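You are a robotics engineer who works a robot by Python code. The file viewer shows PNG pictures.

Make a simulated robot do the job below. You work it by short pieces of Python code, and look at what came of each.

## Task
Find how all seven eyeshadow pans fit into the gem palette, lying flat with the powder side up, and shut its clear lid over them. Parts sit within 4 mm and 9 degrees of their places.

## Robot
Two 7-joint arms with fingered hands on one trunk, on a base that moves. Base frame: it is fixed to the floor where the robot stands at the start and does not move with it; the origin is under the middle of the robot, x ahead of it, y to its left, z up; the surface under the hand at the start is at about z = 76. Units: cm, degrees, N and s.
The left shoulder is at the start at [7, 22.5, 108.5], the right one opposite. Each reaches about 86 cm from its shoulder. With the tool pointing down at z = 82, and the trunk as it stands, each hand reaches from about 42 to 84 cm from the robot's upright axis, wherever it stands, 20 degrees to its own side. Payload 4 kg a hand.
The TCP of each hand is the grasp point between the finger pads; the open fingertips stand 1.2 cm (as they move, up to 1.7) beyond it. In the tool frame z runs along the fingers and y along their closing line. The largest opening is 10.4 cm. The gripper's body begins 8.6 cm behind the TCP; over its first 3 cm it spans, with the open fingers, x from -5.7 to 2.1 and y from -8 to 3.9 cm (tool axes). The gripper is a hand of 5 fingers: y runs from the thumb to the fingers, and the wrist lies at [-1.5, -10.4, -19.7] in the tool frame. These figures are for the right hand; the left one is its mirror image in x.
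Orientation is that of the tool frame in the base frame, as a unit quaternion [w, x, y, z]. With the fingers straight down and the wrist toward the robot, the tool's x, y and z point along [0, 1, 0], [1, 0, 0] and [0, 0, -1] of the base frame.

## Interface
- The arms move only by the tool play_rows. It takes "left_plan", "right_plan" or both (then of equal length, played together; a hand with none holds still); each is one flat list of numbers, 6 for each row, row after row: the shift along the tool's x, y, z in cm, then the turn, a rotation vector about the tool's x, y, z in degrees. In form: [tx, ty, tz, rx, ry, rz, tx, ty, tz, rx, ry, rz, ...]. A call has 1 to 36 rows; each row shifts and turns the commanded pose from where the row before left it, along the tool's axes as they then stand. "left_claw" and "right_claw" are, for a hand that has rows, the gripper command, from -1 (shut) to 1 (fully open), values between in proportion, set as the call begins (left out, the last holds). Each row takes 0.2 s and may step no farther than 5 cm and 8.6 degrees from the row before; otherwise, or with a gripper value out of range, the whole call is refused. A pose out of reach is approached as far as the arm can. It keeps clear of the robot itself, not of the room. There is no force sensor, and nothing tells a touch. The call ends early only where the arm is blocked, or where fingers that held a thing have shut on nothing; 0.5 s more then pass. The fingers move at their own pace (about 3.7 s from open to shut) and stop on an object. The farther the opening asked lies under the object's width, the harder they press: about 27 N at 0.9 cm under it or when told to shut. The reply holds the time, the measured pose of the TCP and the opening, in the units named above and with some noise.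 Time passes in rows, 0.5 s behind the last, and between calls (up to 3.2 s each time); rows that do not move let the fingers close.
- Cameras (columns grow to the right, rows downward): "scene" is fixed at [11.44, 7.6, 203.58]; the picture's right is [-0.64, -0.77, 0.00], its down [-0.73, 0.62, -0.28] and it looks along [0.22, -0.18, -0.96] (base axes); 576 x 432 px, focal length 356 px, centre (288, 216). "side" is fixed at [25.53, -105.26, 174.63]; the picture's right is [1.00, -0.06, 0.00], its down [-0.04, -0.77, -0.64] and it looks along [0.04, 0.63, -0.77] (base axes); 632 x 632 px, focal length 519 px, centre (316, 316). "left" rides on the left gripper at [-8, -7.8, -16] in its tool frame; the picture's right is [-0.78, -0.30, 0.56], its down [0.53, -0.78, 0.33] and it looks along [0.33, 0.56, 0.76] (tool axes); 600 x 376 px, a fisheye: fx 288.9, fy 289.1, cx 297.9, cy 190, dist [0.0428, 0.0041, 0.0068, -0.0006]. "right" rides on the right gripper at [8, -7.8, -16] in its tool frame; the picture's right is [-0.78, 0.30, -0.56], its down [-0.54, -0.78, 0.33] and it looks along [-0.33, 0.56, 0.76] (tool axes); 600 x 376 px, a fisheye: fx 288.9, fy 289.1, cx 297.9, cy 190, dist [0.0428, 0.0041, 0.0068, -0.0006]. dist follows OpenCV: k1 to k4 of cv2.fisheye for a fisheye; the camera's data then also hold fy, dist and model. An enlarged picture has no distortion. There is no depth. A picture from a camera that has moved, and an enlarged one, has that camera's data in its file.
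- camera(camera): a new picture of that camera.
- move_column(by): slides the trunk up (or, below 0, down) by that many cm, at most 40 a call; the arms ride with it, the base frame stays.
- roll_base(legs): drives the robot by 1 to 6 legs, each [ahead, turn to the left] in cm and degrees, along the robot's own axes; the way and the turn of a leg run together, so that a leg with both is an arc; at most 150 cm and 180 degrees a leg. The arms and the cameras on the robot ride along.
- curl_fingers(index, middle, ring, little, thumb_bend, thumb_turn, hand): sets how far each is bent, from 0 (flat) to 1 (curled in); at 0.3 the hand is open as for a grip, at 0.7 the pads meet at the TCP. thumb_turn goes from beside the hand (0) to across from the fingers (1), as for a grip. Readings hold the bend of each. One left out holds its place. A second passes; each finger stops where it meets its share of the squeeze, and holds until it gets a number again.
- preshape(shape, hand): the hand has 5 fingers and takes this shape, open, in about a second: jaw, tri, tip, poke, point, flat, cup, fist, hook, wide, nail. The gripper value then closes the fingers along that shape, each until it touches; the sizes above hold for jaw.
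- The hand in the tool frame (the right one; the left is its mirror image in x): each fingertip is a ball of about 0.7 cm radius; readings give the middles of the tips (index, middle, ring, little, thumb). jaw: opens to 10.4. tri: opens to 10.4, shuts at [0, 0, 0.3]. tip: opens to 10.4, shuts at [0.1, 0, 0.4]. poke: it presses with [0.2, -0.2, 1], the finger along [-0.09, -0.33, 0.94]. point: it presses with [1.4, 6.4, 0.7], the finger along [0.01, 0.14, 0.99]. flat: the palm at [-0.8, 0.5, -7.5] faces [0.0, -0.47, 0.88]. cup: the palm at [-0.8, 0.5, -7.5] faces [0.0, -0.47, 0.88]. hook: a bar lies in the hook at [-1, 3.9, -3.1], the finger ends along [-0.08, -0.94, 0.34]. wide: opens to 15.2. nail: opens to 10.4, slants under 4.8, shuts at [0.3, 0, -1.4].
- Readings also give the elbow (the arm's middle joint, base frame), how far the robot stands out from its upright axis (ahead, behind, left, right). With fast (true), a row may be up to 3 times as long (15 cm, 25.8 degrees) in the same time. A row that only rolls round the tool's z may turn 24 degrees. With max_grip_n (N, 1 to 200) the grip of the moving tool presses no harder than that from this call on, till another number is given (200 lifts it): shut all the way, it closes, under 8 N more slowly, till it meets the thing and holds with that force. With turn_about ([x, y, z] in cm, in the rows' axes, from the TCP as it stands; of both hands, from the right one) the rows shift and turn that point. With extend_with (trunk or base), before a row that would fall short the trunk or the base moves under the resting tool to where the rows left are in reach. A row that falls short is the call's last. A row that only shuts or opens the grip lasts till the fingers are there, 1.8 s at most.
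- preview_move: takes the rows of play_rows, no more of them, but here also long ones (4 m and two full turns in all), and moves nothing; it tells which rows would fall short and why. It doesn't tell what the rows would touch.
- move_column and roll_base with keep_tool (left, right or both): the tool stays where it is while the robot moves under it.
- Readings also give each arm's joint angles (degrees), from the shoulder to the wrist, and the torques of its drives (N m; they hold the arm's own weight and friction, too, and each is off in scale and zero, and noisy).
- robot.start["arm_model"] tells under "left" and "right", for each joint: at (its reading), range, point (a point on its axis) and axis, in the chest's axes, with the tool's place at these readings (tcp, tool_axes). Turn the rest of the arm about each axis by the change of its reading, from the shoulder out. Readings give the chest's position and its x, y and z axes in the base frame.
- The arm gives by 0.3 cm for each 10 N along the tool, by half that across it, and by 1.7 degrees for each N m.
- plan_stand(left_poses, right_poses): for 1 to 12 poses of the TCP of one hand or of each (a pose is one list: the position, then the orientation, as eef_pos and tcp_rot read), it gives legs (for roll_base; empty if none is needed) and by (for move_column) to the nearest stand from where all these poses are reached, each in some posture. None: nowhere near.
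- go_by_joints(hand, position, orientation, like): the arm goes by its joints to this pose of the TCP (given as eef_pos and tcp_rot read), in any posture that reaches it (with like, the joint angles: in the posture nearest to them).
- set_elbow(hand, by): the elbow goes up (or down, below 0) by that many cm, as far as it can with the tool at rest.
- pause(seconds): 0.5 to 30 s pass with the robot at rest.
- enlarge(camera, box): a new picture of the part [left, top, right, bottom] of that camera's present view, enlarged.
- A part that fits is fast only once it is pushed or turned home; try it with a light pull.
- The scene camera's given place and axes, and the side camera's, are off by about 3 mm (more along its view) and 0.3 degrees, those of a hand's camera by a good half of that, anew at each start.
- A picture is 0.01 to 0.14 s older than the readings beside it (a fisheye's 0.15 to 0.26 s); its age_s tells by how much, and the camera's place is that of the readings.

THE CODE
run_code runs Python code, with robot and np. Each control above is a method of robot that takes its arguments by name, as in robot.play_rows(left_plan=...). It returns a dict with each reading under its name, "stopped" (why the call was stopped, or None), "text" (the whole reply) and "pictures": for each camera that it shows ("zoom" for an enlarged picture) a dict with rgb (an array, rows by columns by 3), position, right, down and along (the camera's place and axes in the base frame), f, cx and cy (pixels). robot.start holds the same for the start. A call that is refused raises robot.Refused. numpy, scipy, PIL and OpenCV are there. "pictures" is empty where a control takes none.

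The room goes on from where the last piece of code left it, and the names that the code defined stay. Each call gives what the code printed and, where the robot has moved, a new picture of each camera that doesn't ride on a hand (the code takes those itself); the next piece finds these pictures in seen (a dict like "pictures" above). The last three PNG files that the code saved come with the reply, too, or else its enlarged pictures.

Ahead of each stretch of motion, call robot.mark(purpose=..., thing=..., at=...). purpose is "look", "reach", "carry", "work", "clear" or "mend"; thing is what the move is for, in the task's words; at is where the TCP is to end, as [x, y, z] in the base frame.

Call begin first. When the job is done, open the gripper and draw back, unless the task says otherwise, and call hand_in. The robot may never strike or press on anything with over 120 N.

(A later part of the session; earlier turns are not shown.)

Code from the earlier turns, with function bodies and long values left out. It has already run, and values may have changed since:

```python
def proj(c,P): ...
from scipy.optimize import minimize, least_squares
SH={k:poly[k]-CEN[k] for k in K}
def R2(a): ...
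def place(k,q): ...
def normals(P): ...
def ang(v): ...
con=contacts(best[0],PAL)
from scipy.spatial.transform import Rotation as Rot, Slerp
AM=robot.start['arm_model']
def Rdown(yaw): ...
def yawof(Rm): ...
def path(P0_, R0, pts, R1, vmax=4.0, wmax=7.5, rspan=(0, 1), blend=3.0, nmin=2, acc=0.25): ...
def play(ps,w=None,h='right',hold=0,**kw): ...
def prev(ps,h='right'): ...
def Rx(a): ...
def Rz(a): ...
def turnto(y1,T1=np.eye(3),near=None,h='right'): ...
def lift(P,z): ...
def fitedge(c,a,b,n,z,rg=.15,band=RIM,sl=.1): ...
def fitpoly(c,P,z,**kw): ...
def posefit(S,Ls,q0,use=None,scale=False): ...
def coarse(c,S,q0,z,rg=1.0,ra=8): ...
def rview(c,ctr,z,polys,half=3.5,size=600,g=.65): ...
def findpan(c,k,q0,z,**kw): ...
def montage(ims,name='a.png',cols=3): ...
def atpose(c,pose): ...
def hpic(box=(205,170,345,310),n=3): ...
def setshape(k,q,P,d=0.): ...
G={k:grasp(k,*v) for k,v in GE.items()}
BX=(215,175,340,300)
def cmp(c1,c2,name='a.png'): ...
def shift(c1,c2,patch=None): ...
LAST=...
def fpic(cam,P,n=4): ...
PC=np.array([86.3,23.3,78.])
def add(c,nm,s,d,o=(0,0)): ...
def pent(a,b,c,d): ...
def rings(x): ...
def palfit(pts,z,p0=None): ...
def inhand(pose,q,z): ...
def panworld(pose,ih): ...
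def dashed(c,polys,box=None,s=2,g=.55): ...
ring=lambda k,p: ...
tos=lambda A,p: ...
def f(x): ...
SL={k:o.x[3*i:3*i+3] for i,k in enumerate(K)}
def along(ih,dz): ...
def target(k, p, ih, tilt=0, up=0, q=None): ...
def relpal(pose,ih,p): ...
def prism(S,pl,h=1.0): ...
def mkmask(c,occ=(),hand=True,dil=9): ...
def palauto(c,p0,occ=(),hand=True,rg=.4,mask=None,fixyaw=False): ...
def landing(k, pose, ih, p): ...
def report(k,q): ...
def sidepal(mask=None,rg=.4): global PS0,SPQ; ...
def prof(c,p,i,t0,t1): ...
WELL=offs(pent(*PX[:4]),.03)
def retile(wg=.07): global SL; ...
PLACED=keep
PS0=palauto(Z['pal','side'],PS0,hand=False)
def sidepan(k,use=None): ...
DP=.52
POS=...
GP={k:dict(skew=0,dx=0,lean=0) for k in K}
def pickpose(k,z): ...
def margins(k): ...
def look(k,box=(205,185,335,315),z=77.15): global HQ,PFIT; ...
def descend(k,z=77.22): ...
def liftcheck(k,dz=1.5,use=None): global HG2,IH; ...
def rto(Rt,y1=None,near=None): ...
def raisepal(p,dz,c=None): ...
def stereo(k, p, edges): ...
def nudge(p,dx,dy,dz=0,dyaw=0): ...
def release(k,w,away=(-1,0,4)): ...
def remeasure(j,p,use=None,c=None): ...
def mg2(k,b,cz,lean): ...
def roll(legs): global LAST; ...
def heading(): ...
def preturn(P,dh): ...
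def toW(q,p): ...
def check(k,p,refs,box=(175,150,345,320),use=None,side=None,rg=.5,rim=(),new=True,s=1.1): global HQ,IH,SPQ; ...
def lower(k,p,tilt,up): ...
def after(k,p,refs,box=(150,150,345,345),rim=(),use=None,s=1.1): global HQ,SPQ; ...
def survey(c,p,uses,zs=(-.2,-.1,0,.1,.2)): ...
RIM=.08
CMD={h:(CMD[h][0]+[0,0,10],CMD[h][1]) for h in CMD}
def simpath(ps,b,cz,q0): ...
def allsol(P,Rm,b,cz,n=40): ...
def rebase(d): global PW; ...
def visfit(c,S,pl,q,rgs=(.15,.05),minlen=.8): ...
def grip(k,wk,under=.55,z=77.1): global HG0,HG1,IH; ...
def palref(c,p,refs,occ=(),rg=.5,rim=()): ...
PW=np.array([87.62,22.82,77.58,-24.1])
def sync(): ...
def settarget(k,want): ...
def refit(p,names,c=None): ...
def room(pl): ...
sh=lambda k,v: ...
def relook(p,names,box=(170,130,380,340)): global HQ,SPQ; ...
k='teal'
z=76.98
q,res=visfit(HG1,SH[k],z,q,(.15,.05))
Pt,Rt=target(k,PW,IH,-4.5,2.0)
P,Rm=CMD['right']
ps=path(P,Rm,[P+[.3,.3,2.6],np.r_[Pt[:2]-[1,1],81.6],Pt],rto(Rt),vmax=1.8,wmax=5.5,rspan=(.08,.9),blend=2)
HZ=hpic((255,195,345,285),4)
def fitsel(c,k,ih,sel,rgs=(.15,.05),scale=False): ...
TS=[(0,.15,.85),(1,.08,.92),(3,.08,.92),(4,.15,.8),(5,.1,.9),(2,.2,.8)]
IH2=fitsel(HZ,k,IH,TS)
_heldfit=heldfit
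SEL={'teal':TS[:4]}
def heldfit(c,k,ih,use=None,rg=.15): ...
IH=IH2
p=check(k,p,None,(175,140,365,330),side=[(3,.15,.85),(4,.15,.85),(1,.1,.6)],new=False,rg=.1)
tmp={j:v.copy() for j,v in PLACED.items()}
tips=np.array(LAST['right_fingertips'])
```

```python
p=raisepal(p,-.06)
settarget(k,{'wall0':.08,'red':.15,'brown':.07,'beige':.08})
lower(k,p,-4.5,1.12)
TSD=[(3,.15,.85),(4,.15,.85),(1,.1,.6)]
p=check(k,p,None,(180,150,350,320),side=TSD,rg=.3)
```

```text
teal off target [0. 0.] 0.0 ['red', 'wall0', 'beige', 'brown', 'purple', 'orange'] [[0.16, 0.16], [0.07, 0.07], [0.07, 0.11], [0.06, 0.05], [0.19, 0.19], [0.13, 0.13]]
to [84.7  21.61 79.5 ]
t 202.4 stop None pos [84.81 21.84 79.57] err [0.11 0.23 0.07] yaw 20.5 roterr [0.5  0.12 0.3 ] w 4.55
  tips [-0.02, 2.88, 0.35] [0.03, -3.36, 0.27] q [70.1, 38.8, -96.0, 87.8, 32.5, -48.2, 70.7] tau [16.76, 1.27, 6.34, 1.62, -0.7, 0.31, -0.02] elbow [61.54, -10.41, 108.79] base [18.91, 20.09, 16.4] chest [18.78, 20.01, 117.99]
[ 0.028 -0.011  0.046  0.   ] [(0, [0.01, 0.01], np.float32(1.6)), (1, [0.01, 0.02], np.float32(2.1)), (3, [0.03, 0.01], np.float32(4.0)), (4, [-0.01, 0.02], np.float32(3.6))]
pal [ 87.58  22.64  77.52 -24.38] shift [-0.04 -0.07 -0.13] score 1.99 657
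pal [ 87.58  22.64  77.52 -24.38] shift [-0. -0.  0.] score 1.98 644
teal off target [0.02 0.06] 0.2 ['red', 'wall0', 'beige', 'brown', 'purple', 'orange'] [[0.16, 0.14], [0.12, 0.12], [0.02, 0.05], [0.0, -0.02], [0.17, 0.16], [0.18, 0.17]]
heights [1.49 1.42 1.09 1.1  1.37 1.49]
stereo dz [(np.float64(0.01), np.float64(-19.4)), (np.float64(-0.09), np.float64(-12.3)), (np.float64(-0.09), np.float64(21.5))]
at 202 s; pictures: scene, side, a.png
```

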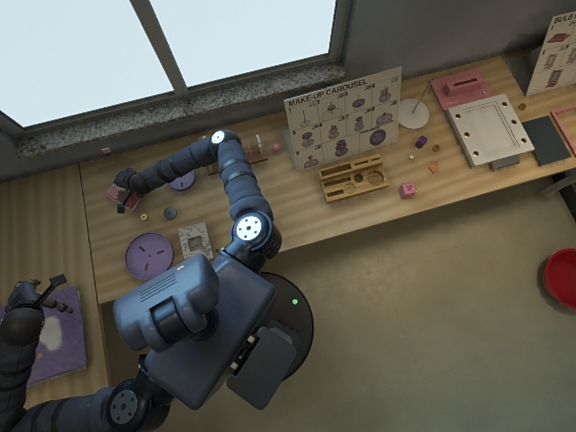

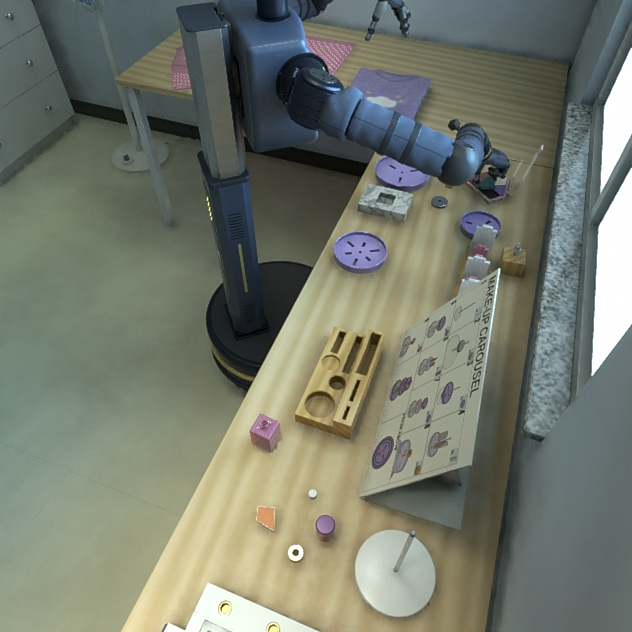

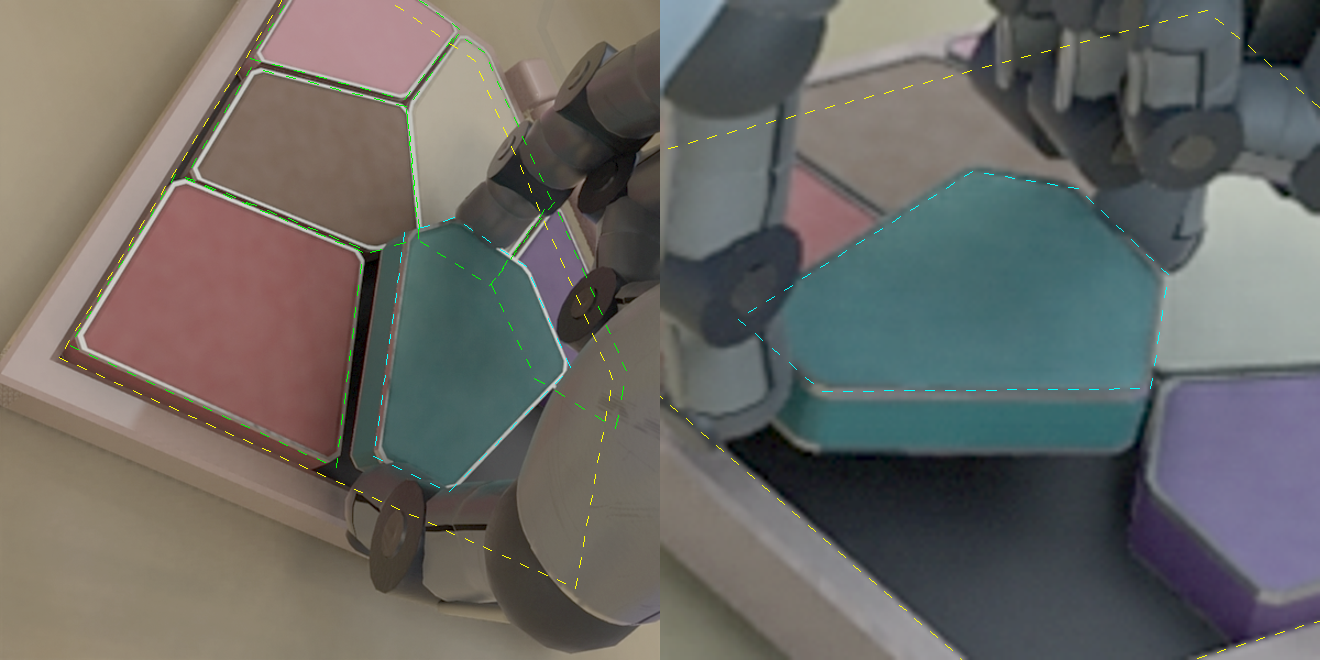

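```python
p=raisepal(p,-.04)
lower(k,p,-4.5,.56)
p=check(k,p,None,(180,150,350,320),side=TSD,rg=.3)
```

```text
to [84.68 21.55 78.9 ]
t 203.5 stop None pos [84.92 21.68 78.96] err [0.24 0.13 0.06] yaw 20.1 roterr [0.36 0.09 0.06] w 4.48
  tips [-0.02, 2.88, 0.35] [0.03, -3.36, 0.27] q [69.3, 38.5, -95.9, 87.2, 31.7, -48.2, 71.4] tau [16.03, 0.93, 6.16, 1.48, -0.77, 0.21, 0.03] elbow [61.38, -10.5, 108.15] base [18.91, 20.09, 16.4] chest [18.77, 20.01, 117.99]
[-0.056 -0.042  0.185  0.   ] [(0, [0.01, 0.01], np.float32(2.0)), (1, [-0.01, 0.0], np.float32(2.2)), (3, [0.03, -0.01], np.float32(4.1)), (4, [-0.03, 0.02], np.float32(3.7))]
pal [ 87.62  22.69  77.48 -24.37] shift [0.02 0.06 0.01] score 2.06 624
pal [ 87.62  22.69  77.48 -24.37] shift [0. 0. 0.] score 2.09 639
teal off target [-0.05 -0.03] 0.2 ['red', 'wall0', 'beige', 'brown', 'purple', 'orange'] [[0.15, 0.13], [0.02, 0.02], [0.12, 0.16], [0.09, 0.07], [0.24, 0.23], [0.12, 0.11]]
heights [0.93 0.86 0.53 0.54 0.81 0.93]
stereo dz [(np.float64(0.06), np.float64(-19.5)), (np.float64(0.02), np.float64(-12.8)), (np.float64(-0.03), np.float64(21.7))]
at 203 s; pictures: scene, side, a.png
```

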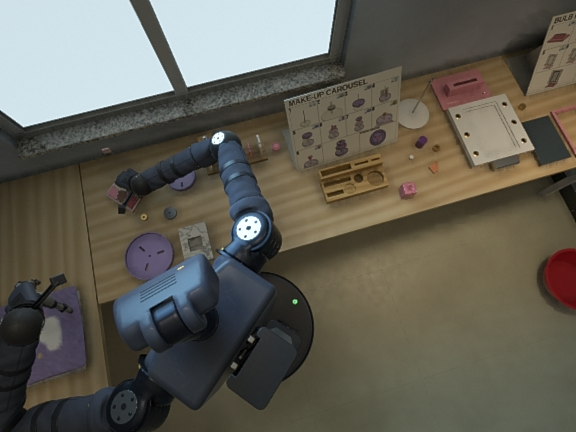

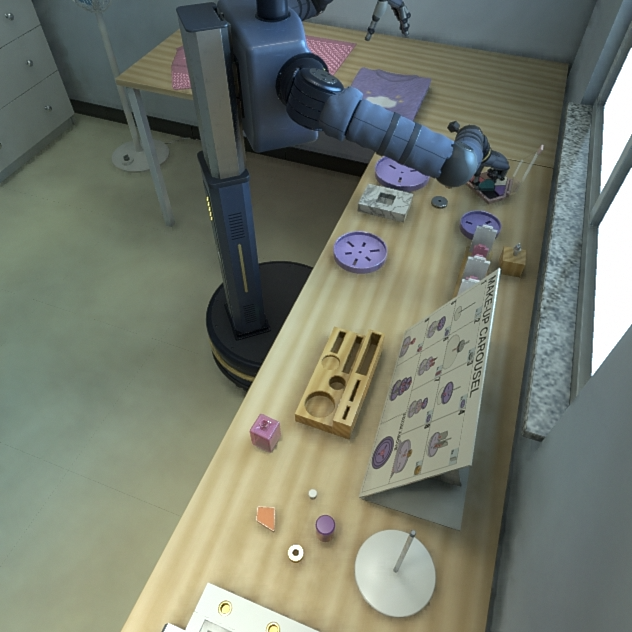

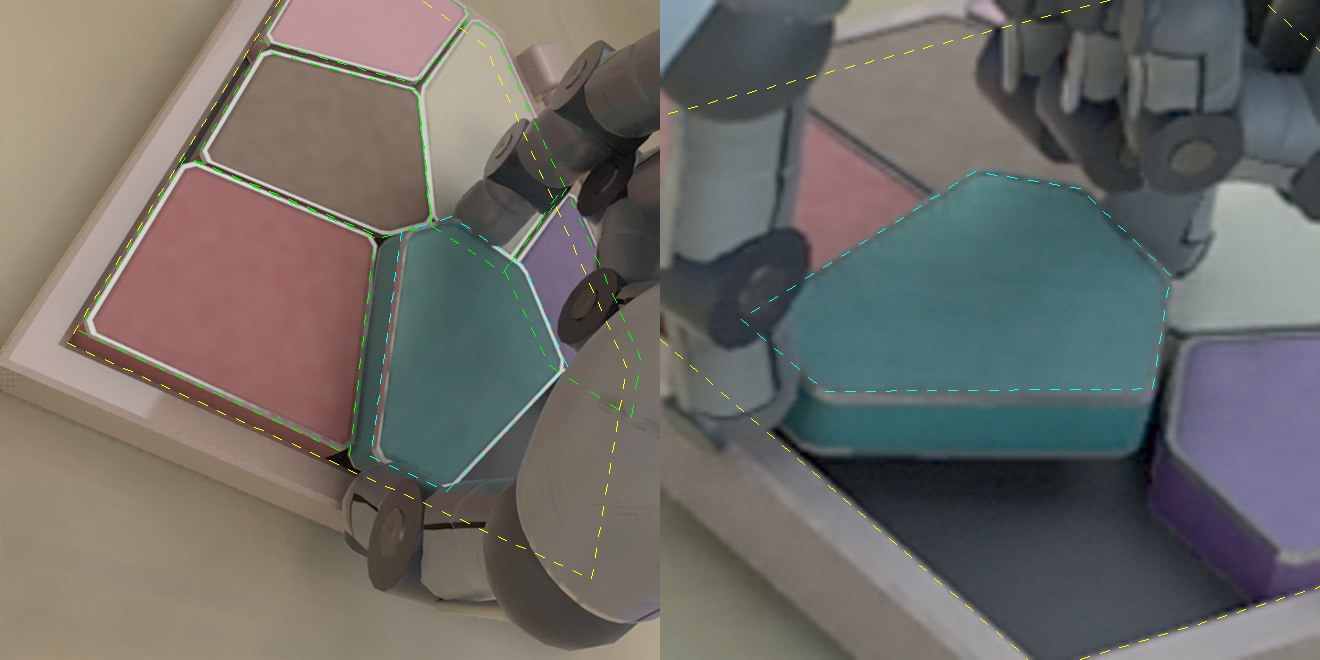

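```python
nudge(p,.01,.05,-.08)
release(k,G[k]['w']+.4,(-1,-2.5,4.5))
p=after(k,p,None,(165,125,335,295))
print(room(PLACED))
```

```text
t 204.4 stop None pos [84.93 21.67 78.93] err [0.22 0.08 0.11] yaw 20.1 roterr [0.36 0.09 0.06] w 4.61
  tips [-0.02, 2.88, 0.35] [0.03, -3.36, 0.27] q [69.3, 38.5, -95.9, 87.2, 31.6, -48.2, 71.5] tau [15.98, 0.62, 5.98, 1.49, -0.65, 0.26, -0.01] elbow [61.38, -10.5, 108.15] base [18.91, 20.09, 16.4] chest [18.77, 20.0, 117.99]
t 207.7 stop None pos [83.76 19.26 83.39] err [0.05 0.17 0.07] yaw 20.1 roterr [0.36 0.09 0.06] w 5.52
  tips [-0.08, 3.46, 0.34] [-0.04, -3.52, 0.3] q [73.7, 45.1, -95.8, 96.0, 35.4, -51.4, 69.7] tau [16.25, 0.49, 6.25, 1.09, -0.6, 0.38, -0.07] elbow [60.81, -13.59, 110.89] base [18.91, 20.09, 16.4] chest [18.77, 20.01, 117.97]
pal [ 87.67  22.7   77.48 -23.97] shift [ 0.04 -0.01  0.41] score 1.98 1052
pal [ 87.67  22.7   77.48 -23.96] shift [-0.  0.  0.] score 1.96 1036
teal [ 85.34  21.11 268.72] res 0.144 q [2.  3.4 1.9 3.  2.8 1.9] area 15.5 [1.18 4.56 1.58 4.06 2.04 2.04] [128.5 123.1  98.1 121.2 104.2 144.9]
teal off target [ 0.35 -0.04] 1.0 ['red', 'wall0', 'beige', 'brown', 'purple', 'orange'] [[0.53, 0.45], [0.26, 0.28], [-0.14, -0.13], [0.11, 0.07], [-0.14, -0.19], [0.02, -0.05]]
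0.013
at 208 s; pictures: scene, side, a.png
```

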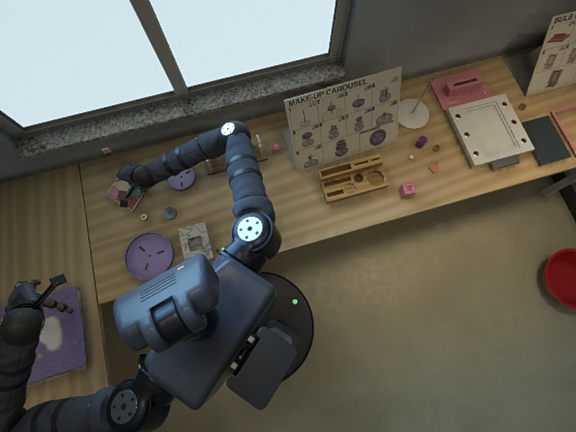

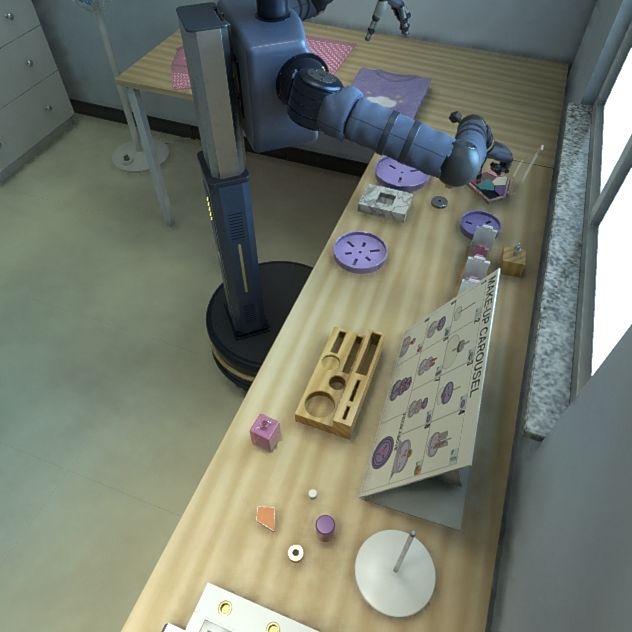

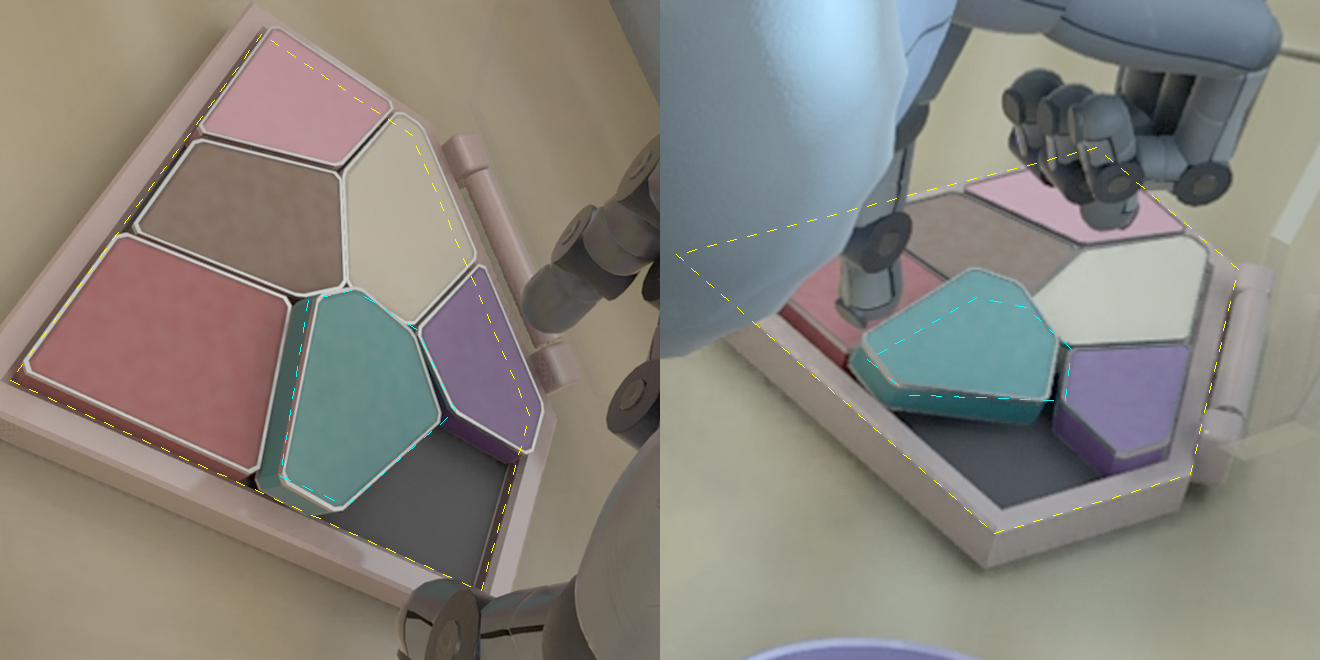

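```python
HZ=hpic((215,185,300,270),4);SZ=fpic('side',PC,4)
a=dashed(HZ,[ring('it',p)],None,1.5,g=.6);b=dashed(SZ,[ring('it',PS0)],(210,255,380,425),900/170)
montage([a,b],cols=2);print(HZ['rgb'].shape,SZ['rgb'].shape)
```

```text
(600, 600, 3) (632, 632, 3)
at 208 s; pictures: a.png
```

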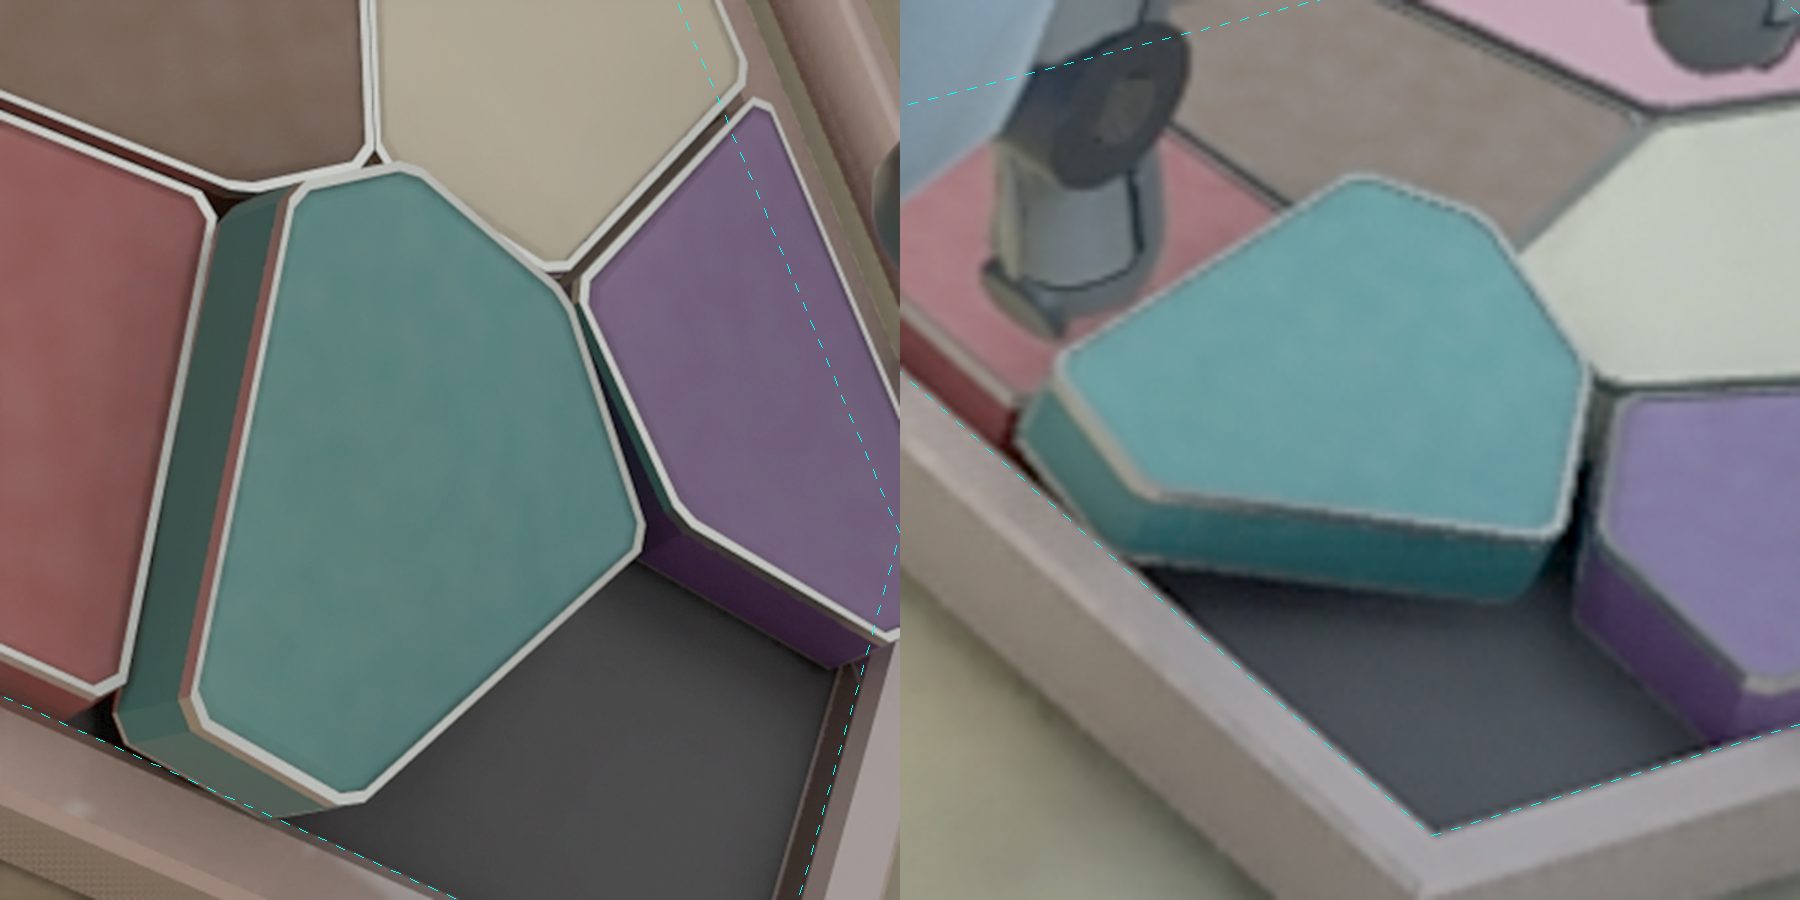

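```python
uh=np.array([(410,160),(288,186),(182,718),(352,812),(652,541),(569,289)])/1.5
us=(np.array([(1490,212),(1358,168),(1045,358),(1142,502),(1570,540),(1594,368)])-[900,0])/(900/170)+[210,255]
S3=np.c_[SH[k],np.full(6,-.04)]
def L2W(X,pp): return X@Rz(pp[3]).T+pp[:3]
def pose6(x): return x[:3],Rot.from_rotvec([x[3],x[4],0]).as_matrix()@Rz(x[5])
def f(x):
    t,R_=pose6(x);X=S3@R_.T+t
    return np.r_[((proj(HZ,L2W(X,p))-uh)/2.5).ravel(),(proj(SZ,L2W(X,PS0))-us).ravel()]
o=least_squares(f,np.r_[SL[k][:2],.9,0,0,SL[k][2]]);t,R_=pose6(o.x);print(o.x.round(2),np.degrees(o.x[3:5]).round(1),o.fun.round(1))
Tp=np.c_[SH[k],np.zeros(6)]@R_.T+t;Bt=Tp-R_[:,2]
print('top',(Tp+[0,0,DP]).round(2));print('bot',(Bt+[0,0,DP]).round(2));print('target',place(k,SL[k]).round(2))
del PLACED['teal']
tmp={j:v.copy() for j,v in PLACED.items()};refit(p,['red','brown','beige','purple','pink'])
for j in PLACED: print(j,place(j,PLACED[j]).round(2).tolist())
print(WELL.round(2))
nw=normals(WELL)[0];print('wall gap bottom',((WELL[0]-Bt[:,:2])@nw).round(2))
for c_ in con:
    if k in (c_[0],c_[2]) and c_[2] and 'orange' not in c_:
        j,ej,ek=(c_[2],c_[3],c_[1]) if c_[0]==k else (c_[0],c_[1],c_[3])
        A=place(j,PLACED[j]);n_=normals(A)[ej];i2=[ek,(ek+1)%6]
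        print(j,'bot',((Bt[i2,:2]-A[ej])@n_).round(2),'top',((Tp[i2,:2]-A[ej])@n_).round(2))
montage([dashed(HZ,[L2W(Tp,p),L2W(Bt,p)],None,1.2,g=.6),dashed(SZ,[L2W(Tp,PS0),L2W(Bt,PS0)],(210,255,380,425),720/170)],cols=2)
```

```text
[-1.8500e+00 -2.5100e+00  9.9000e-01  1.8000e-01  1.4000e-01  2.9256e+02] [10.4  8.1] [ 0.3 -0.1  0.7 -0.2  0.2 -0.4 -0.1 -0.3 -0.3 -0.1 -0.1  0.7 -0.5  0.3
 -0.5  0.6  0.2  2.1  1.1 -1.3 -1.6 -0.4 -0.1 -1.1]
top [[-1.03 -0.06  1.85]
 [-2.32 -0.1   2.03]
 [-4.55 -3.74  1.68]
 [-3.33 -4.81  1.3 ]
 [ 0.43 -3.62  0.98]
 [ 0.28 -1.41  1.41]]
bot [[-1.17  0.12  0.87]
 [-2.46  0.08  1.05]
 [-4.69 -3.56  0.7 ]
 [-3.47 -4.63  0.33]
 [ 0.28 -3.44  0.01]
 [ 0.14 -1.23  0.44]]
target [[-0.99  0.1 ]
 [-2.29  0.11]
 [-4.56 -3.53]
 [-3.33 -4.65]
 [ 0.47 -3.56]
 [ 0.33 -1.3 ]]
red [0.03 0.01 0.12] [(0, 0.02), (1, 0.0), (2, 0.02), (3, -0.0)]
brown [ 0.06  0.04 -0.24] [(0, 0.02), (1, 0.01), (2, 0.01), (3, 0.01), (4, 0.01)]
beige [ 0.07  0.07 -0.69] [(0, 0.01), (1, -0.02), (2, 0.03), (3, -0.0), (4, -0.0), (5, 0.01)]
purple [ 0.11 -0.03  0.43] [(0, 0.01), (1, 0.0), (2, 0.01), (2, 0.01), (3, 0.01), (4, 0.01)]
pink [0.01 0.02 0.15] [(0, 0.01), (1, -0.02), (2, 0.0), (3, -0.02)]
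pink [[0.26, 3.35], [2.86, 4.98], [0.03, 7.74], [-3.26, 4.78]]
beige [[0.28, 3.17], [-0.83, 0.19], [0.51, -1.21], [3.47, 0.23], [3.44, 4.3], [2.83, 4.87]]
purple [[0.76, -3.54], [2.47, -5.27], [3.54, -4.24], [3.55, 0.08], [0.61, -1.32]]
brown [[0.27, 3.19], [-3.27, 4.61], [-5.54, 2.55], [-2.18, 0.2], [-0.86, 0.19]]
red [[-5.74, 2.58], [-8.53, 0.04], [-4.68, -3.47], [-2.39, 0.22]]
[[-8.56  0.  ]
 [ 0.   -7.77]
 [ 3.55 -4.3 ]
 [ 3.55  4.3 ]
 [ 0.    7.77]]
wall gap bottom [ 5.05  4.16 -0.04 -0.01  3.39  4.94]
red bot [0.01 0.04] top [0.23 0.25]
beige bot [0.28 0.3 ] top [0.3  0.32]
brown bot [0.07 0.13] top [0.25 0.3 ]
purple bot [0.47 0.46] top [0.34 0.34]
at 208 s; pictures: a.png
```

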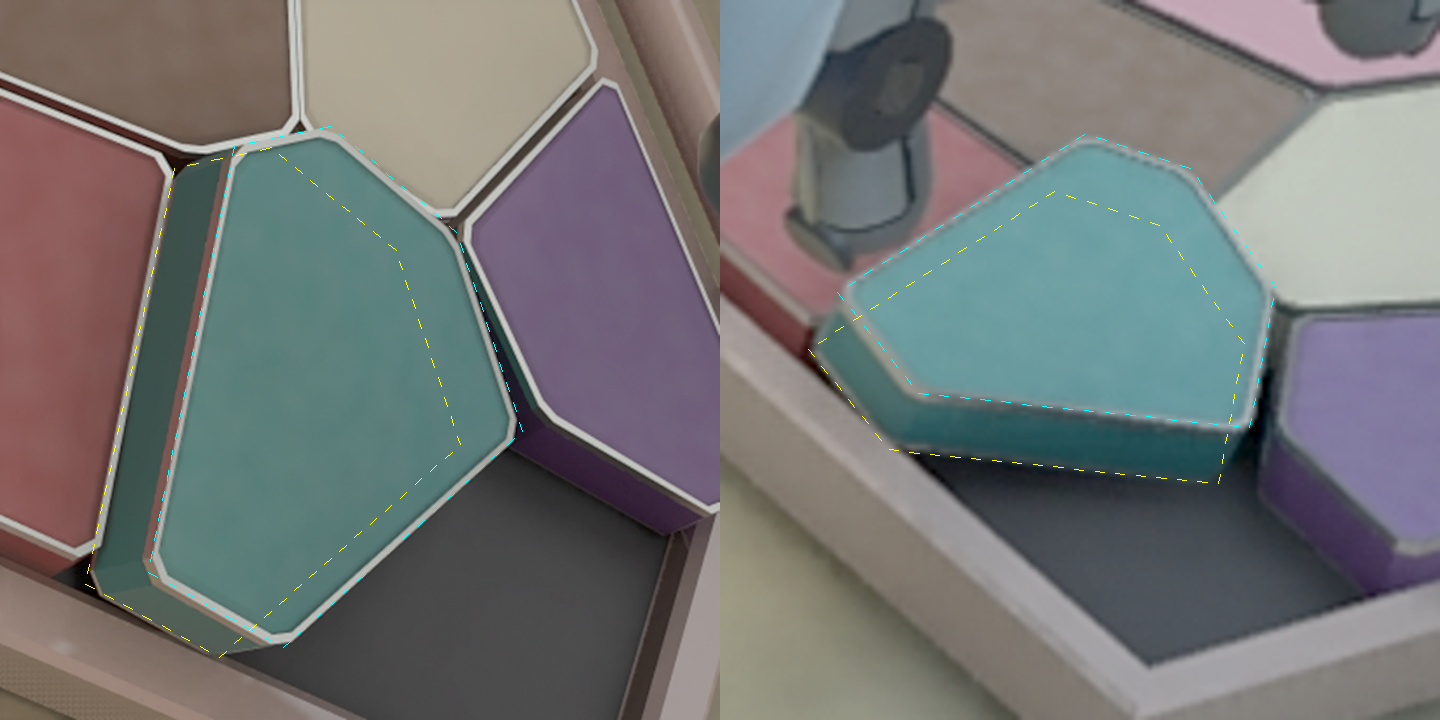

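```python
PLACED.update(tmp)
p0=np.array([87.62,22.69,77.48,-24.2])
mid=(Tp[1,:2]+Tp[2,:2])/2;e=Tp[1,:2]-Tp[2,:2];e/=np.linalg.norm(e);nin=np.array([e[1],-e[0]])
con_=mid-.63*nin;d=np.array([np.cos(np.radians(-15)),np.sin(np.radians(-15))])
Rt=Rdown(ang(e)+p0[3])@Rx(-.8)
Wp=lambda xy,z:np.r_[p0[:2]+R2(p0[3])@xy,z]
A=Wp(con_-.5*d,79.14);B=Wp(con_+.33*d,79.12);print(A,B,yawof(Rt))
robot.mark(purpose='mend',thing='teal eyeshadow pan',at=[float(x) for x in B])
P,Rm=CMD['right']
ps=path(P,Rm,[A+[0,0,2.2],A],Rt,vmax=.75,rspan=(0,.6),blend=1.2);print(len(ps))
ps+=path(A,Rt,[B],Rt,vmax=.22)
play(ps,w=0,hold=1)
HZ=hpic((190,160,340,310),2);SZ=fpic('side',PC,2)
montage([dashed(HZ,[ring('it',p0)],None,1.1,g=.6),dashed(SZ,[ring('it',PS0)],(160,200,420,460),660/260)],cols=2)
```

```text
[82.95895375 23.18498212 79.14      ] [83.60215767 22.6603978  79.12      ] 34.24844357283392
12
t 211.9 stop None pos [83.66 22.76 79.23] err [0.06 0.1  0.11] yaw 34.5 roterr [ 0.25 -0.23  0.21] w 0.01
  tips [0.16, 0.33, 0.38] [0.04, -0.7, 0.29] q [74.0, 38.3, -100.1, 84.7, 48.1, -39.6, 50.5] tau [16.69, 1.16, 5.82, 1.1, -0.48, 0.41, -0.04] elbow [61.98, -10.35, 110.43] base [18.91, 20.09, 16.4] chest [18.75, 20.01, 117.99]
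at 212 s; pictures: scene, side, a.png
```

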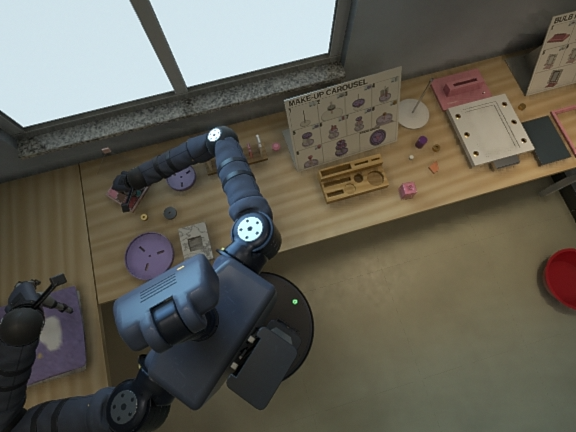

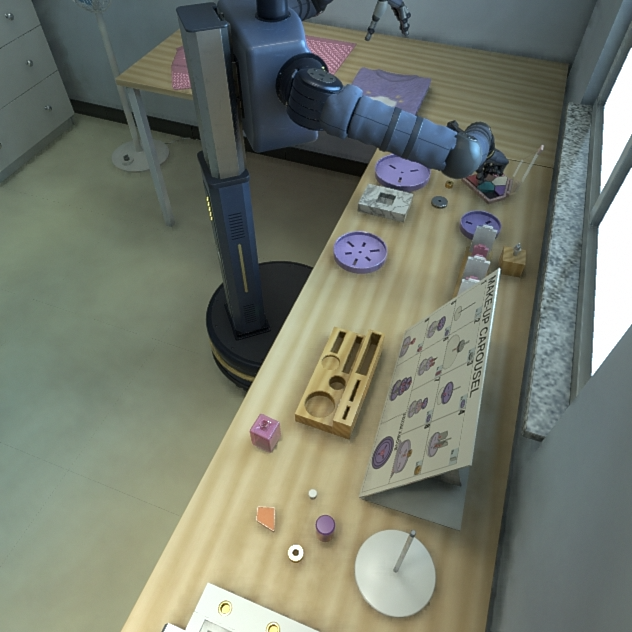

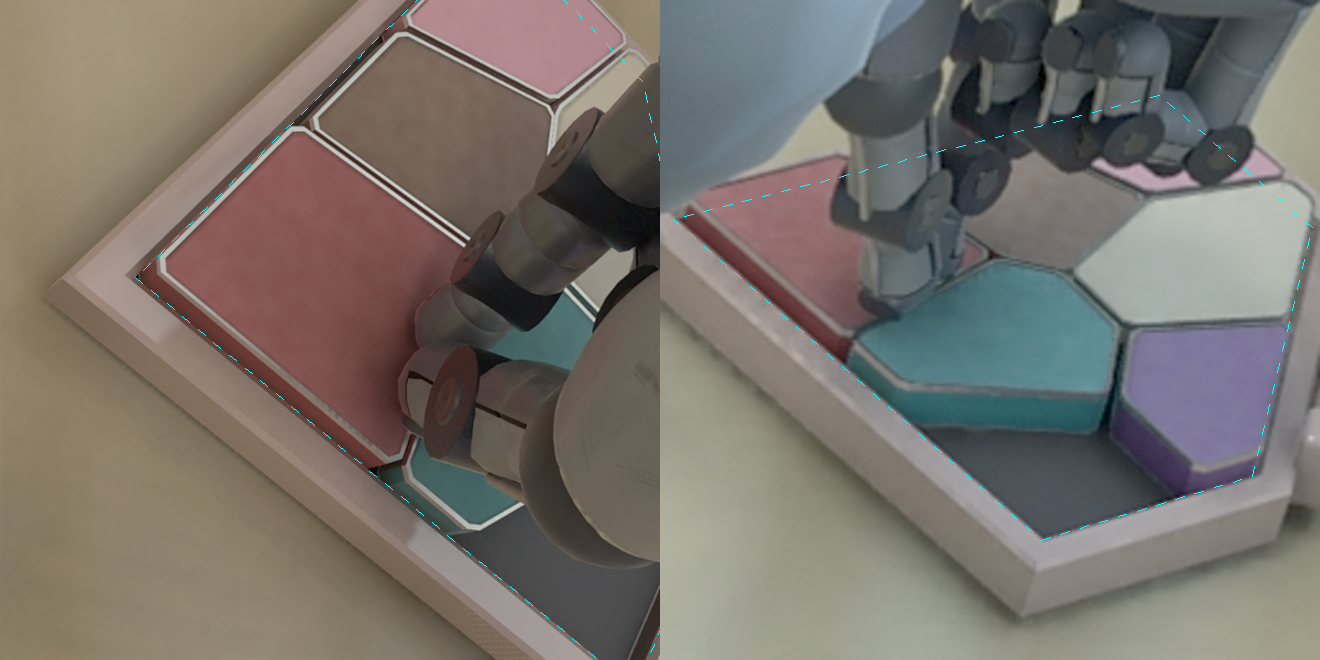

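```python
HQ=hpic((190,160,340,310),4);p=palref(HQ,p0,None,[prism(place(k,toW(SL[k],p0)),p0[2]+1-DP,.5)],.3)
tmp={j:v.copy() for j,v in PLACED.items()};refit(p,['red','pink']);PLACED.update(tmp)
z=p[2]+1-DP;ih=inhand(HQ['pose'],toW(SL[k],p),z)
ih=fitsel(HQ,k,ih,[(2,.12,.88),(3,.03,.2),(5,.3,.7),(1,.85,.97)],(.25,.08,.04))
t,R_=relpal(HQ['pose'],ih,p);ql=np.r_[t[:2],ang(R_[:2,0])%360];report(k,ql);print(room({**PLACED,k:ql}))
SZ=fpic('side',PC,4)
montage([dashed(HQ,[lift(place(k,toW(ql,p)),z),ring('it',p)]+[lift(place(j,toW(q_,p)),z) for j,q_ in PLACED.items()],None,1.3,g=.6),dashed(SZ,[lift(place(k,toW(ql,PS0)),PS0[2]+1-DP),ring('it',PS0)]+[lift(place(j,toW(q_,PS0)),PS0[2]+1-DP) for j,q_ in PLACED.items()],(210,250,410,450),780/200)],cols=2)
```

```text
pal [ 87.6   22.71  77.48 -24.26] shift [-0.01  0.03 -0.06] score 2.00 557
pal [ 87.6   22.71  77.48 -24.28] shift [-0.    0.   -0.02] score 1.93 528
red [ 0.04 -0.01  0.22] [(0, 0.0), (1, -0.01), (3, -0.01)]
pink [0.   0.01 0.58] [(3, -0.0)]
[-0.022 -0.022  0.714  0.   ] [(2, [0.0, 0.01], np.float32(3.3)), (3, [0.0, 0.01], np.float32(4.4)), (5, [0.02, -0.01], np.float32(2.5)), (1, [0.0, 0.01], np.float32(2.6))]
teal off target [-0.03  0.01] 0.7 ['red', 'wall0', 'beige', 'brown', 'purple', 'orange'] [[0.16, 0.11], [0.05, 0.06], [0.09, 0.11], [0.05, 0.02], [0.23, 0.2], [0.17, 0.12]]
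0.078
at 212 s; pictures: a.png
```

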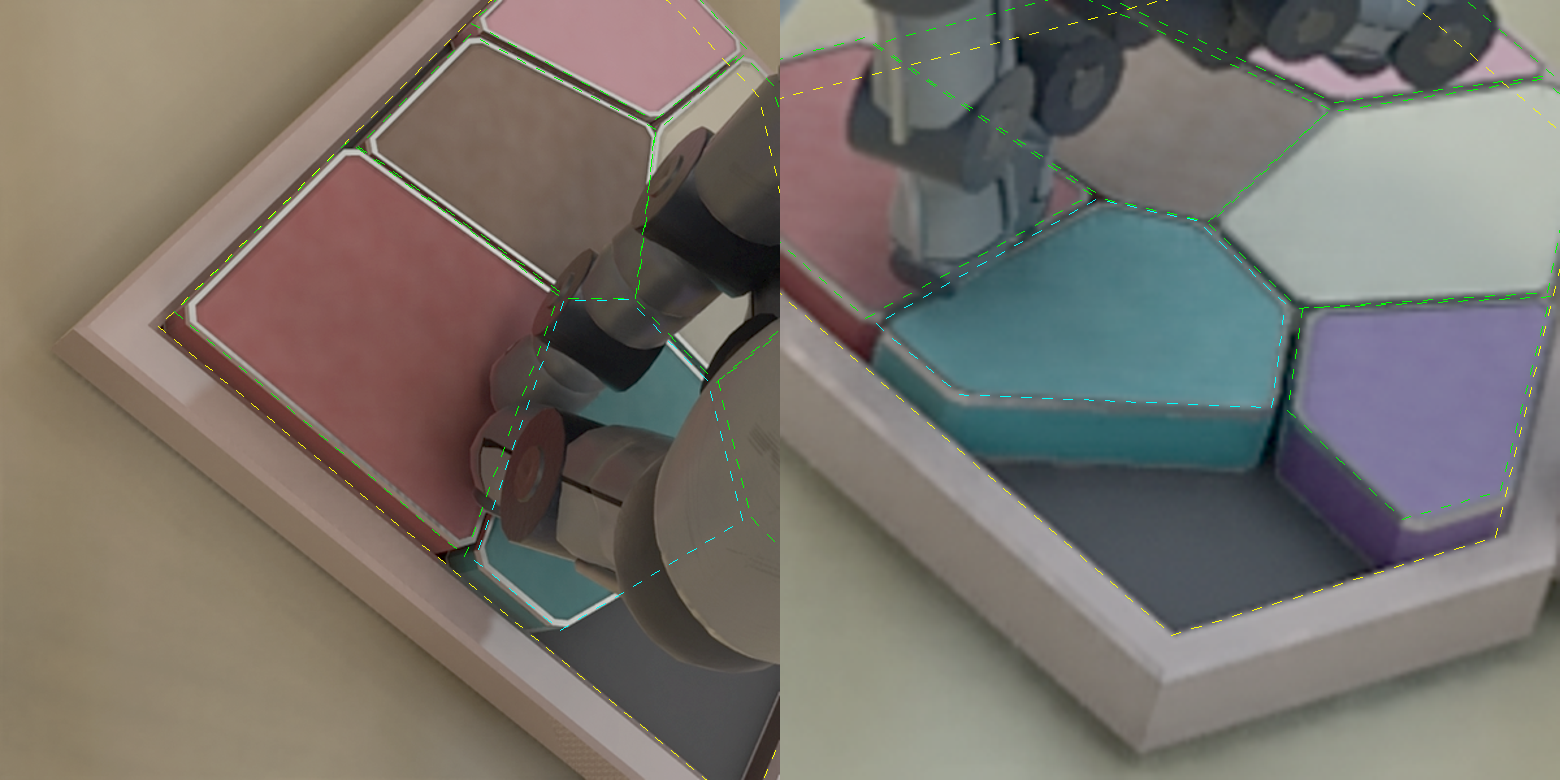

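```python
PLACED['teal']=ql
print(np.array(AM['right']['range']).tolist(),np.array(AM['right']['point']).round(1).tolist(),np.array(AM['right']['axis']).round(2).tolist(),AM['right']['at'])
print(LAST['stands out'],LAST['trunk travel left (down, up)'],LAST['left_eef_pos'],LAST['left_joint angles'],LAST['left_elbow'])
```

```text
[[-66.0, 170.0], [-23.0, 147.0], [-147.0, 147.0], [2.0, 144.0], [-164.0, 164.0], [-115.0, 115.0], [-172.0, 172.0]] [[7.0, -15.5, 0.0], [7.0, -22.5, 0.0], [14.5, -28.8, -1.4], [33.1, -42.4, -3.4], [37.5, -36.1, 3.1], [43.0, -20.8, 16.6], [46.3, -20.8, 12.2]] [[0.0, -1.0, 0.0], [-0.18, 0.0, -0.98], [0.76, -0.64, -0.14], [-0.33, -0.56, 0.76], [0.26, 0.72, 0.64], [0.62, -0.63, 0.47], [0.6, -0.0, -0.8]] [79.43, 39.5, -43.61, 110.81, 59.5, -110.92, 50.77]
[67.5, 27.0, 52.8, 48.7] [-67.5, 26.5] [55.4, 50.04, 110.43] [72.8, 45.3, -41.4, 133.5, 65.4, -115.7, 66.6] [35.25, 72.01, 112.21]
at 212 s; pictures: none, as the robot has not moved
```

```python
k='orange';print(SH[k].round(2),G[k],[round(ang(x)) for x in normals(SH[k])])
for dx in (-.4,-.2,0,.2,.4):
    GP[k].update(dx=dx,skew=0,lean=0);print(dx,end=' ');margins(k)
def reloc(P,Rm,b):  # pose wanted at stand b -> same arm pose at the present stand
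    b0=LAST['robot x, y, heading'];d=Rz(b0[2]-b[2]);return d@(np.array(P)-[b[0],b[1],0])+[b0[0],b0[1],0],d@Rm
q0=LAST['right_joint angles']
for lean in (0,-12):
  GP[k].update(dx=-.2,lean=lean);Pg,yw,T=pickpose(k,77.2);print('lean',lean,Pg,yw)
  for b in [(12,2,-20),(12,2,0),(9,-2,-20),(9,-2,10)]:
    print(b);allsol(Pg,Rdown(yw)@T,b,118,20)
    Pr,Rr=reloc(Pg,Rdown(yw)@T,b);P,Rm=CMD['right'];y1=yw-360+16.4-b[2]
    ps=path(P,Rm,[P+[0,0,7],[68,-15,88],Pr+[0,0,9],Pr],turnto(y1,T),vmax=6,wmax=10,rspan=(.08,.9))
    print(simpath(ps,(18.9,20.1,16.4),118,q0));prev(ps)
```

```text
[[-1.87 -0.55]
 [ 1.43 -2.74]
 [ 1.55  1.62]
 [-1.68  1.95]] {'yaw': np.float64(176.91624918072176), 'mid': array([-0.15874389,  0.00855211]), 'w': np.float64(3.3322549919806663), 'half': np.float64(1.4075619753560393), 'pi': (1.86, 0.65), 'pj': (2.66, 1.7)} [-124, -2, 84, 176]
-0.4 orange contacts [[1.47, 1.03, 2.25], [3.05, 1.31, 2.26]]
-0.2 orange contacts [[1.67, 0.83, 2.26], [2.85, 1.51, 2.27]]
0 orange contacts [[1.87, 0.63, 2.26], [2.65, 1.71, 2.27]]
0.2 orange contacts [[2.07, 0.43, 2.27], [2.45, 1.91, 2.28]]
0.4 orange contacts [[2.27, 0.23, 2.27], [2.25, 2.11, 2.28]]
lean 0 [ 18.25347278 -72.24070945  77.2       ] 176.51624918072176
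(12, 2, -20)
   [ 58.  75. -90.  61.  79. -92. 152.] 20 elbow [  9. -54. 112.]
   [  65.   75. -100.   61.  -98.   90.  -27.] 25 elbow [  9. -54. 113.]
   [  60.   16.   93.   61. -101.  -79.   90.] 36 elbow [ 33. -41. 103.]
   [ 63.  16.  97.  61.  75.  76. -89.] 39 elbow [ 33. -41. 104.]
([59, 57, 56, 52, 47, 42, 37, 33, 29, 26, 24, 23, 20, 17, 15, 13, 12, 11, 11, 11, 12, 12, 13, 16, 19, 19, 19, 19], array([ 62.,  75., -96.,  61.,  81., -91., 153.]))
28 every row is in reach
(12, 2, 0)
   [ -46.   60.   41.   65.   51. -103.  141.] 12 elbow [  9. -50. 106.]
   [ 44.  36. 105.  65. -89. -80.  81.] 35 elbow [ 37. -41.  99.]
   [ -50.   62.   39.   65. -124.  100.  -37.] 15 elbow [  9. -50. 108.]
   [149.  80. 131.  65. 122. -60. 143.] 16 elbow [ 22. -53. 121.]
   [-13.  98. -60.  65. 116. -64. 145.] 27 elbow [ 21. -53. 121.]
   [ 42.  35. 104.  65.  94.  82. -99.] 33 elbow [ 36. -41.  99.]
   [ -5.  98. -67.  65. -67.  65. -34.] 49 elbow [ 20. -53. 120.]
([59, 58, 56, 53, 47, 42, 37, 32, 27, 24, 21, 19, 18, 17, 18, 18, 19, 21, 23, 21, 19, 18, 20, 25, 27, 28, 29, 28, 27, 27, 27], array([-13.,  98., -60.,  65., 115., -64., 145.]))
31 every row is in reach
(9, -2, -20)
   [ 65.  74. -98.  70.  82. -93. 161.] 11 elbow [  6. -58. 113.]
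   [  68.   74. -103.   70.  -97.   92.  -19.] 23 elbow [  6. -58. 114.]
   [ 65.   8.  98.  70.  73.  75. -89.] 31 elbow [ 33. -41. 104.]
   [  62.    7.   94.   70. -102.  -78.   90.] 30 elbow [ 33. -41. 103.]
([59, 57, 56, 52, 48, 43, 39, 34, 31, 28, 26, 23, 20, 17, 15, 13, 11, 10, 10, 10, 10, 10, 11, 11, 11, 11, 11, 11], array([ 65.,  74., -98.,  70.,  82., -93., 161.]))
28 every row is in reach
(9, -2, 10)
   [-10. 102. -82.  73. -47.  51. -38.] 45 elbow [ 27. -55. 123.]
   [ 36.  37. 113.  73. -84. -82.  77.] 33 elbow [ 37. -42.  97.]
   [ -56.   47.   55.   73. -132.  106.  -37.] 9 elbow [  7. -51. 105.]
   [139.  75. 118.  73. -30.  45. -46.] 29 elbow [ 30. -54. 122.]
   [147.  76. 113.  73. 144. -47. 137.] 20 elbow [ 29. -54. 123.]
   [  2. 102. -90.  73. 129. -53. 145.] 27 elbow [ 25. -55. 123.]
([59, 58, 56, 53, 48, 43, 38, 33, 28, 24, 21, 19, 18, 17, 17, 17, 16, 17, 17, 19, 17, 15, 14, 13, 20, 25, 27, 28, 28, 28, 28, 27, 27], array([  2., 102., -90.,  73., 129., -53., 145.]))
33 every row is in reach
lean -12 [ 18.24905093 -72.31334407  77.2       ] 176.51624918072176
(12, 2, -20)
   [  67.   68. -104.   44.  -87.   94.  -45.] 21 elbow [ 13. -54. 112.]
   [  63.   26.   99.   44. -108.  -88.   91.] 27 elbow [ 29. -46. 105.]
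   [  66.   68. -104.   44.   93.  -94.  135.] 21 elbow [ 12. -54. 112.]
   [ 66.  27. 103.  44.  66.  85. -89.] 30 elbow [ 30. -46. 106.]
([59, 57, 56, 52, 47, 42, 38, 33, 30, 28, 25, 21, 18, 16, 13, 12, 10, 10, 9, 9, 10, 10, 11, 14, 17, 19, 20, 21], array([  66.,   68., -104.,   44.,   93.,  -94.,  135.]))
28 every row is in reach
(12, 2, 0)
   [ 45.  46. 110.  49. -97. -87.  81.] 28 elbow [ 34. -45. 102.]
   [ 46.  46. 111.  49.  81.  86. -99.] 29 elbow [ 34. -46. 103.]
   [ 149.  119. -143.   50.   46. -109.  124.] 4 elbow [ 13. -50. 105.]
   [ -2.  91. -64.  49. -62.  78. -52.] 37 elbow [ 20. -54. 117.]
   [  3.  91. -69.  49. 118. -78. 128.] 37 elbow [ 20. -54. 117.]
   [157.  89. 135.  50. 120. -77. 128.] 12 elbow [ 20. -54. 117.]
   [ -46.   73.   22.   49. -103.   97.  -50.] 18 elbow [ 14. -52. 110.]
   [-45.  72.  23.  49.  75. -98. 130.] 17 elbow [ 14. -52. 110.]
([59, 58, 56, 53, 47, 42, 37, 32, 27, 24, 22, 20, 20, 18, 15, 13, 13, 26, 28, 27, 28, 30, 31, 34, 38, 34, 34, 36, 36, 37, 37], array([  3.,  91., -68.,  49., 118., -78., 128.]))
31 every row is in reach
(9, -2, -20)
   [  66.   16.   99.   56. -110.  -86.   89.] 29 elbow [ 31. -46. 105.]
   [  70.   70. -106.   56.  -86.   95.  -34.] 20 elbow [  9. -58. 113.]
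   [ 68.  17. 104.  56.  65.  83. -90.] 32 elbow [ 31. -46. 106.]
   [  70.   70. -106.   56.   94.  -95.  145.] 20 elbow [  9. -58. 113.]
([59, 57, 56, 52, 48, 43, 39, 35, 32, 29, 24, 21, 18, 16, 14, 12, 10, 9, 9, 9, 9, 9, 10, 12, 16, 18, 20, 20], array([  70.,   70., -106.,   56.,   94.,  -95.,  145.]))
28 every row is in reach
(9, -2, 10)
   [-11.  97. -82.  60. -35.  63. -57.] 50 elbow [ 26. -55. 120.]
   [149.  82. 113.  60. 151. -62. 120.] 13 elbow [ 28. -55. 120.]
   [ 36.  46. 117.  60. -92. -88.  75.] 27 elbow [ 36. -46. 100.]
   [  21.   97. -107.   60.  136.  -66.  127.] 28 elbow [ 24. -56. 120.]
   [141.  82. 118.  60. -26.  61. -61.] 29 elbow [ 28. -55. 120.]
   [ -55.   54.   51.   60. -121.  107.  -48.] 8 elbow [ 11. -53. 107.]
   [  37.   47.  118.   60.   87.   88. -105.] 27 elbow [ 36. -46. 100.]
([59, 58, 56, 53, 48, 43, 38, 33, 28, 25, 22, 20, 19, 19, 17, 15, 13, 21, 22, 23, 22, 22, 25, 25, 28, 31, 33, 35, 38, 34, 30, 28, 28], array([  21.,   97., -107.,   60.,  136.,  -66.,  127.]))
33 every row is in reach
at 212 s; pictures: scene, side
```

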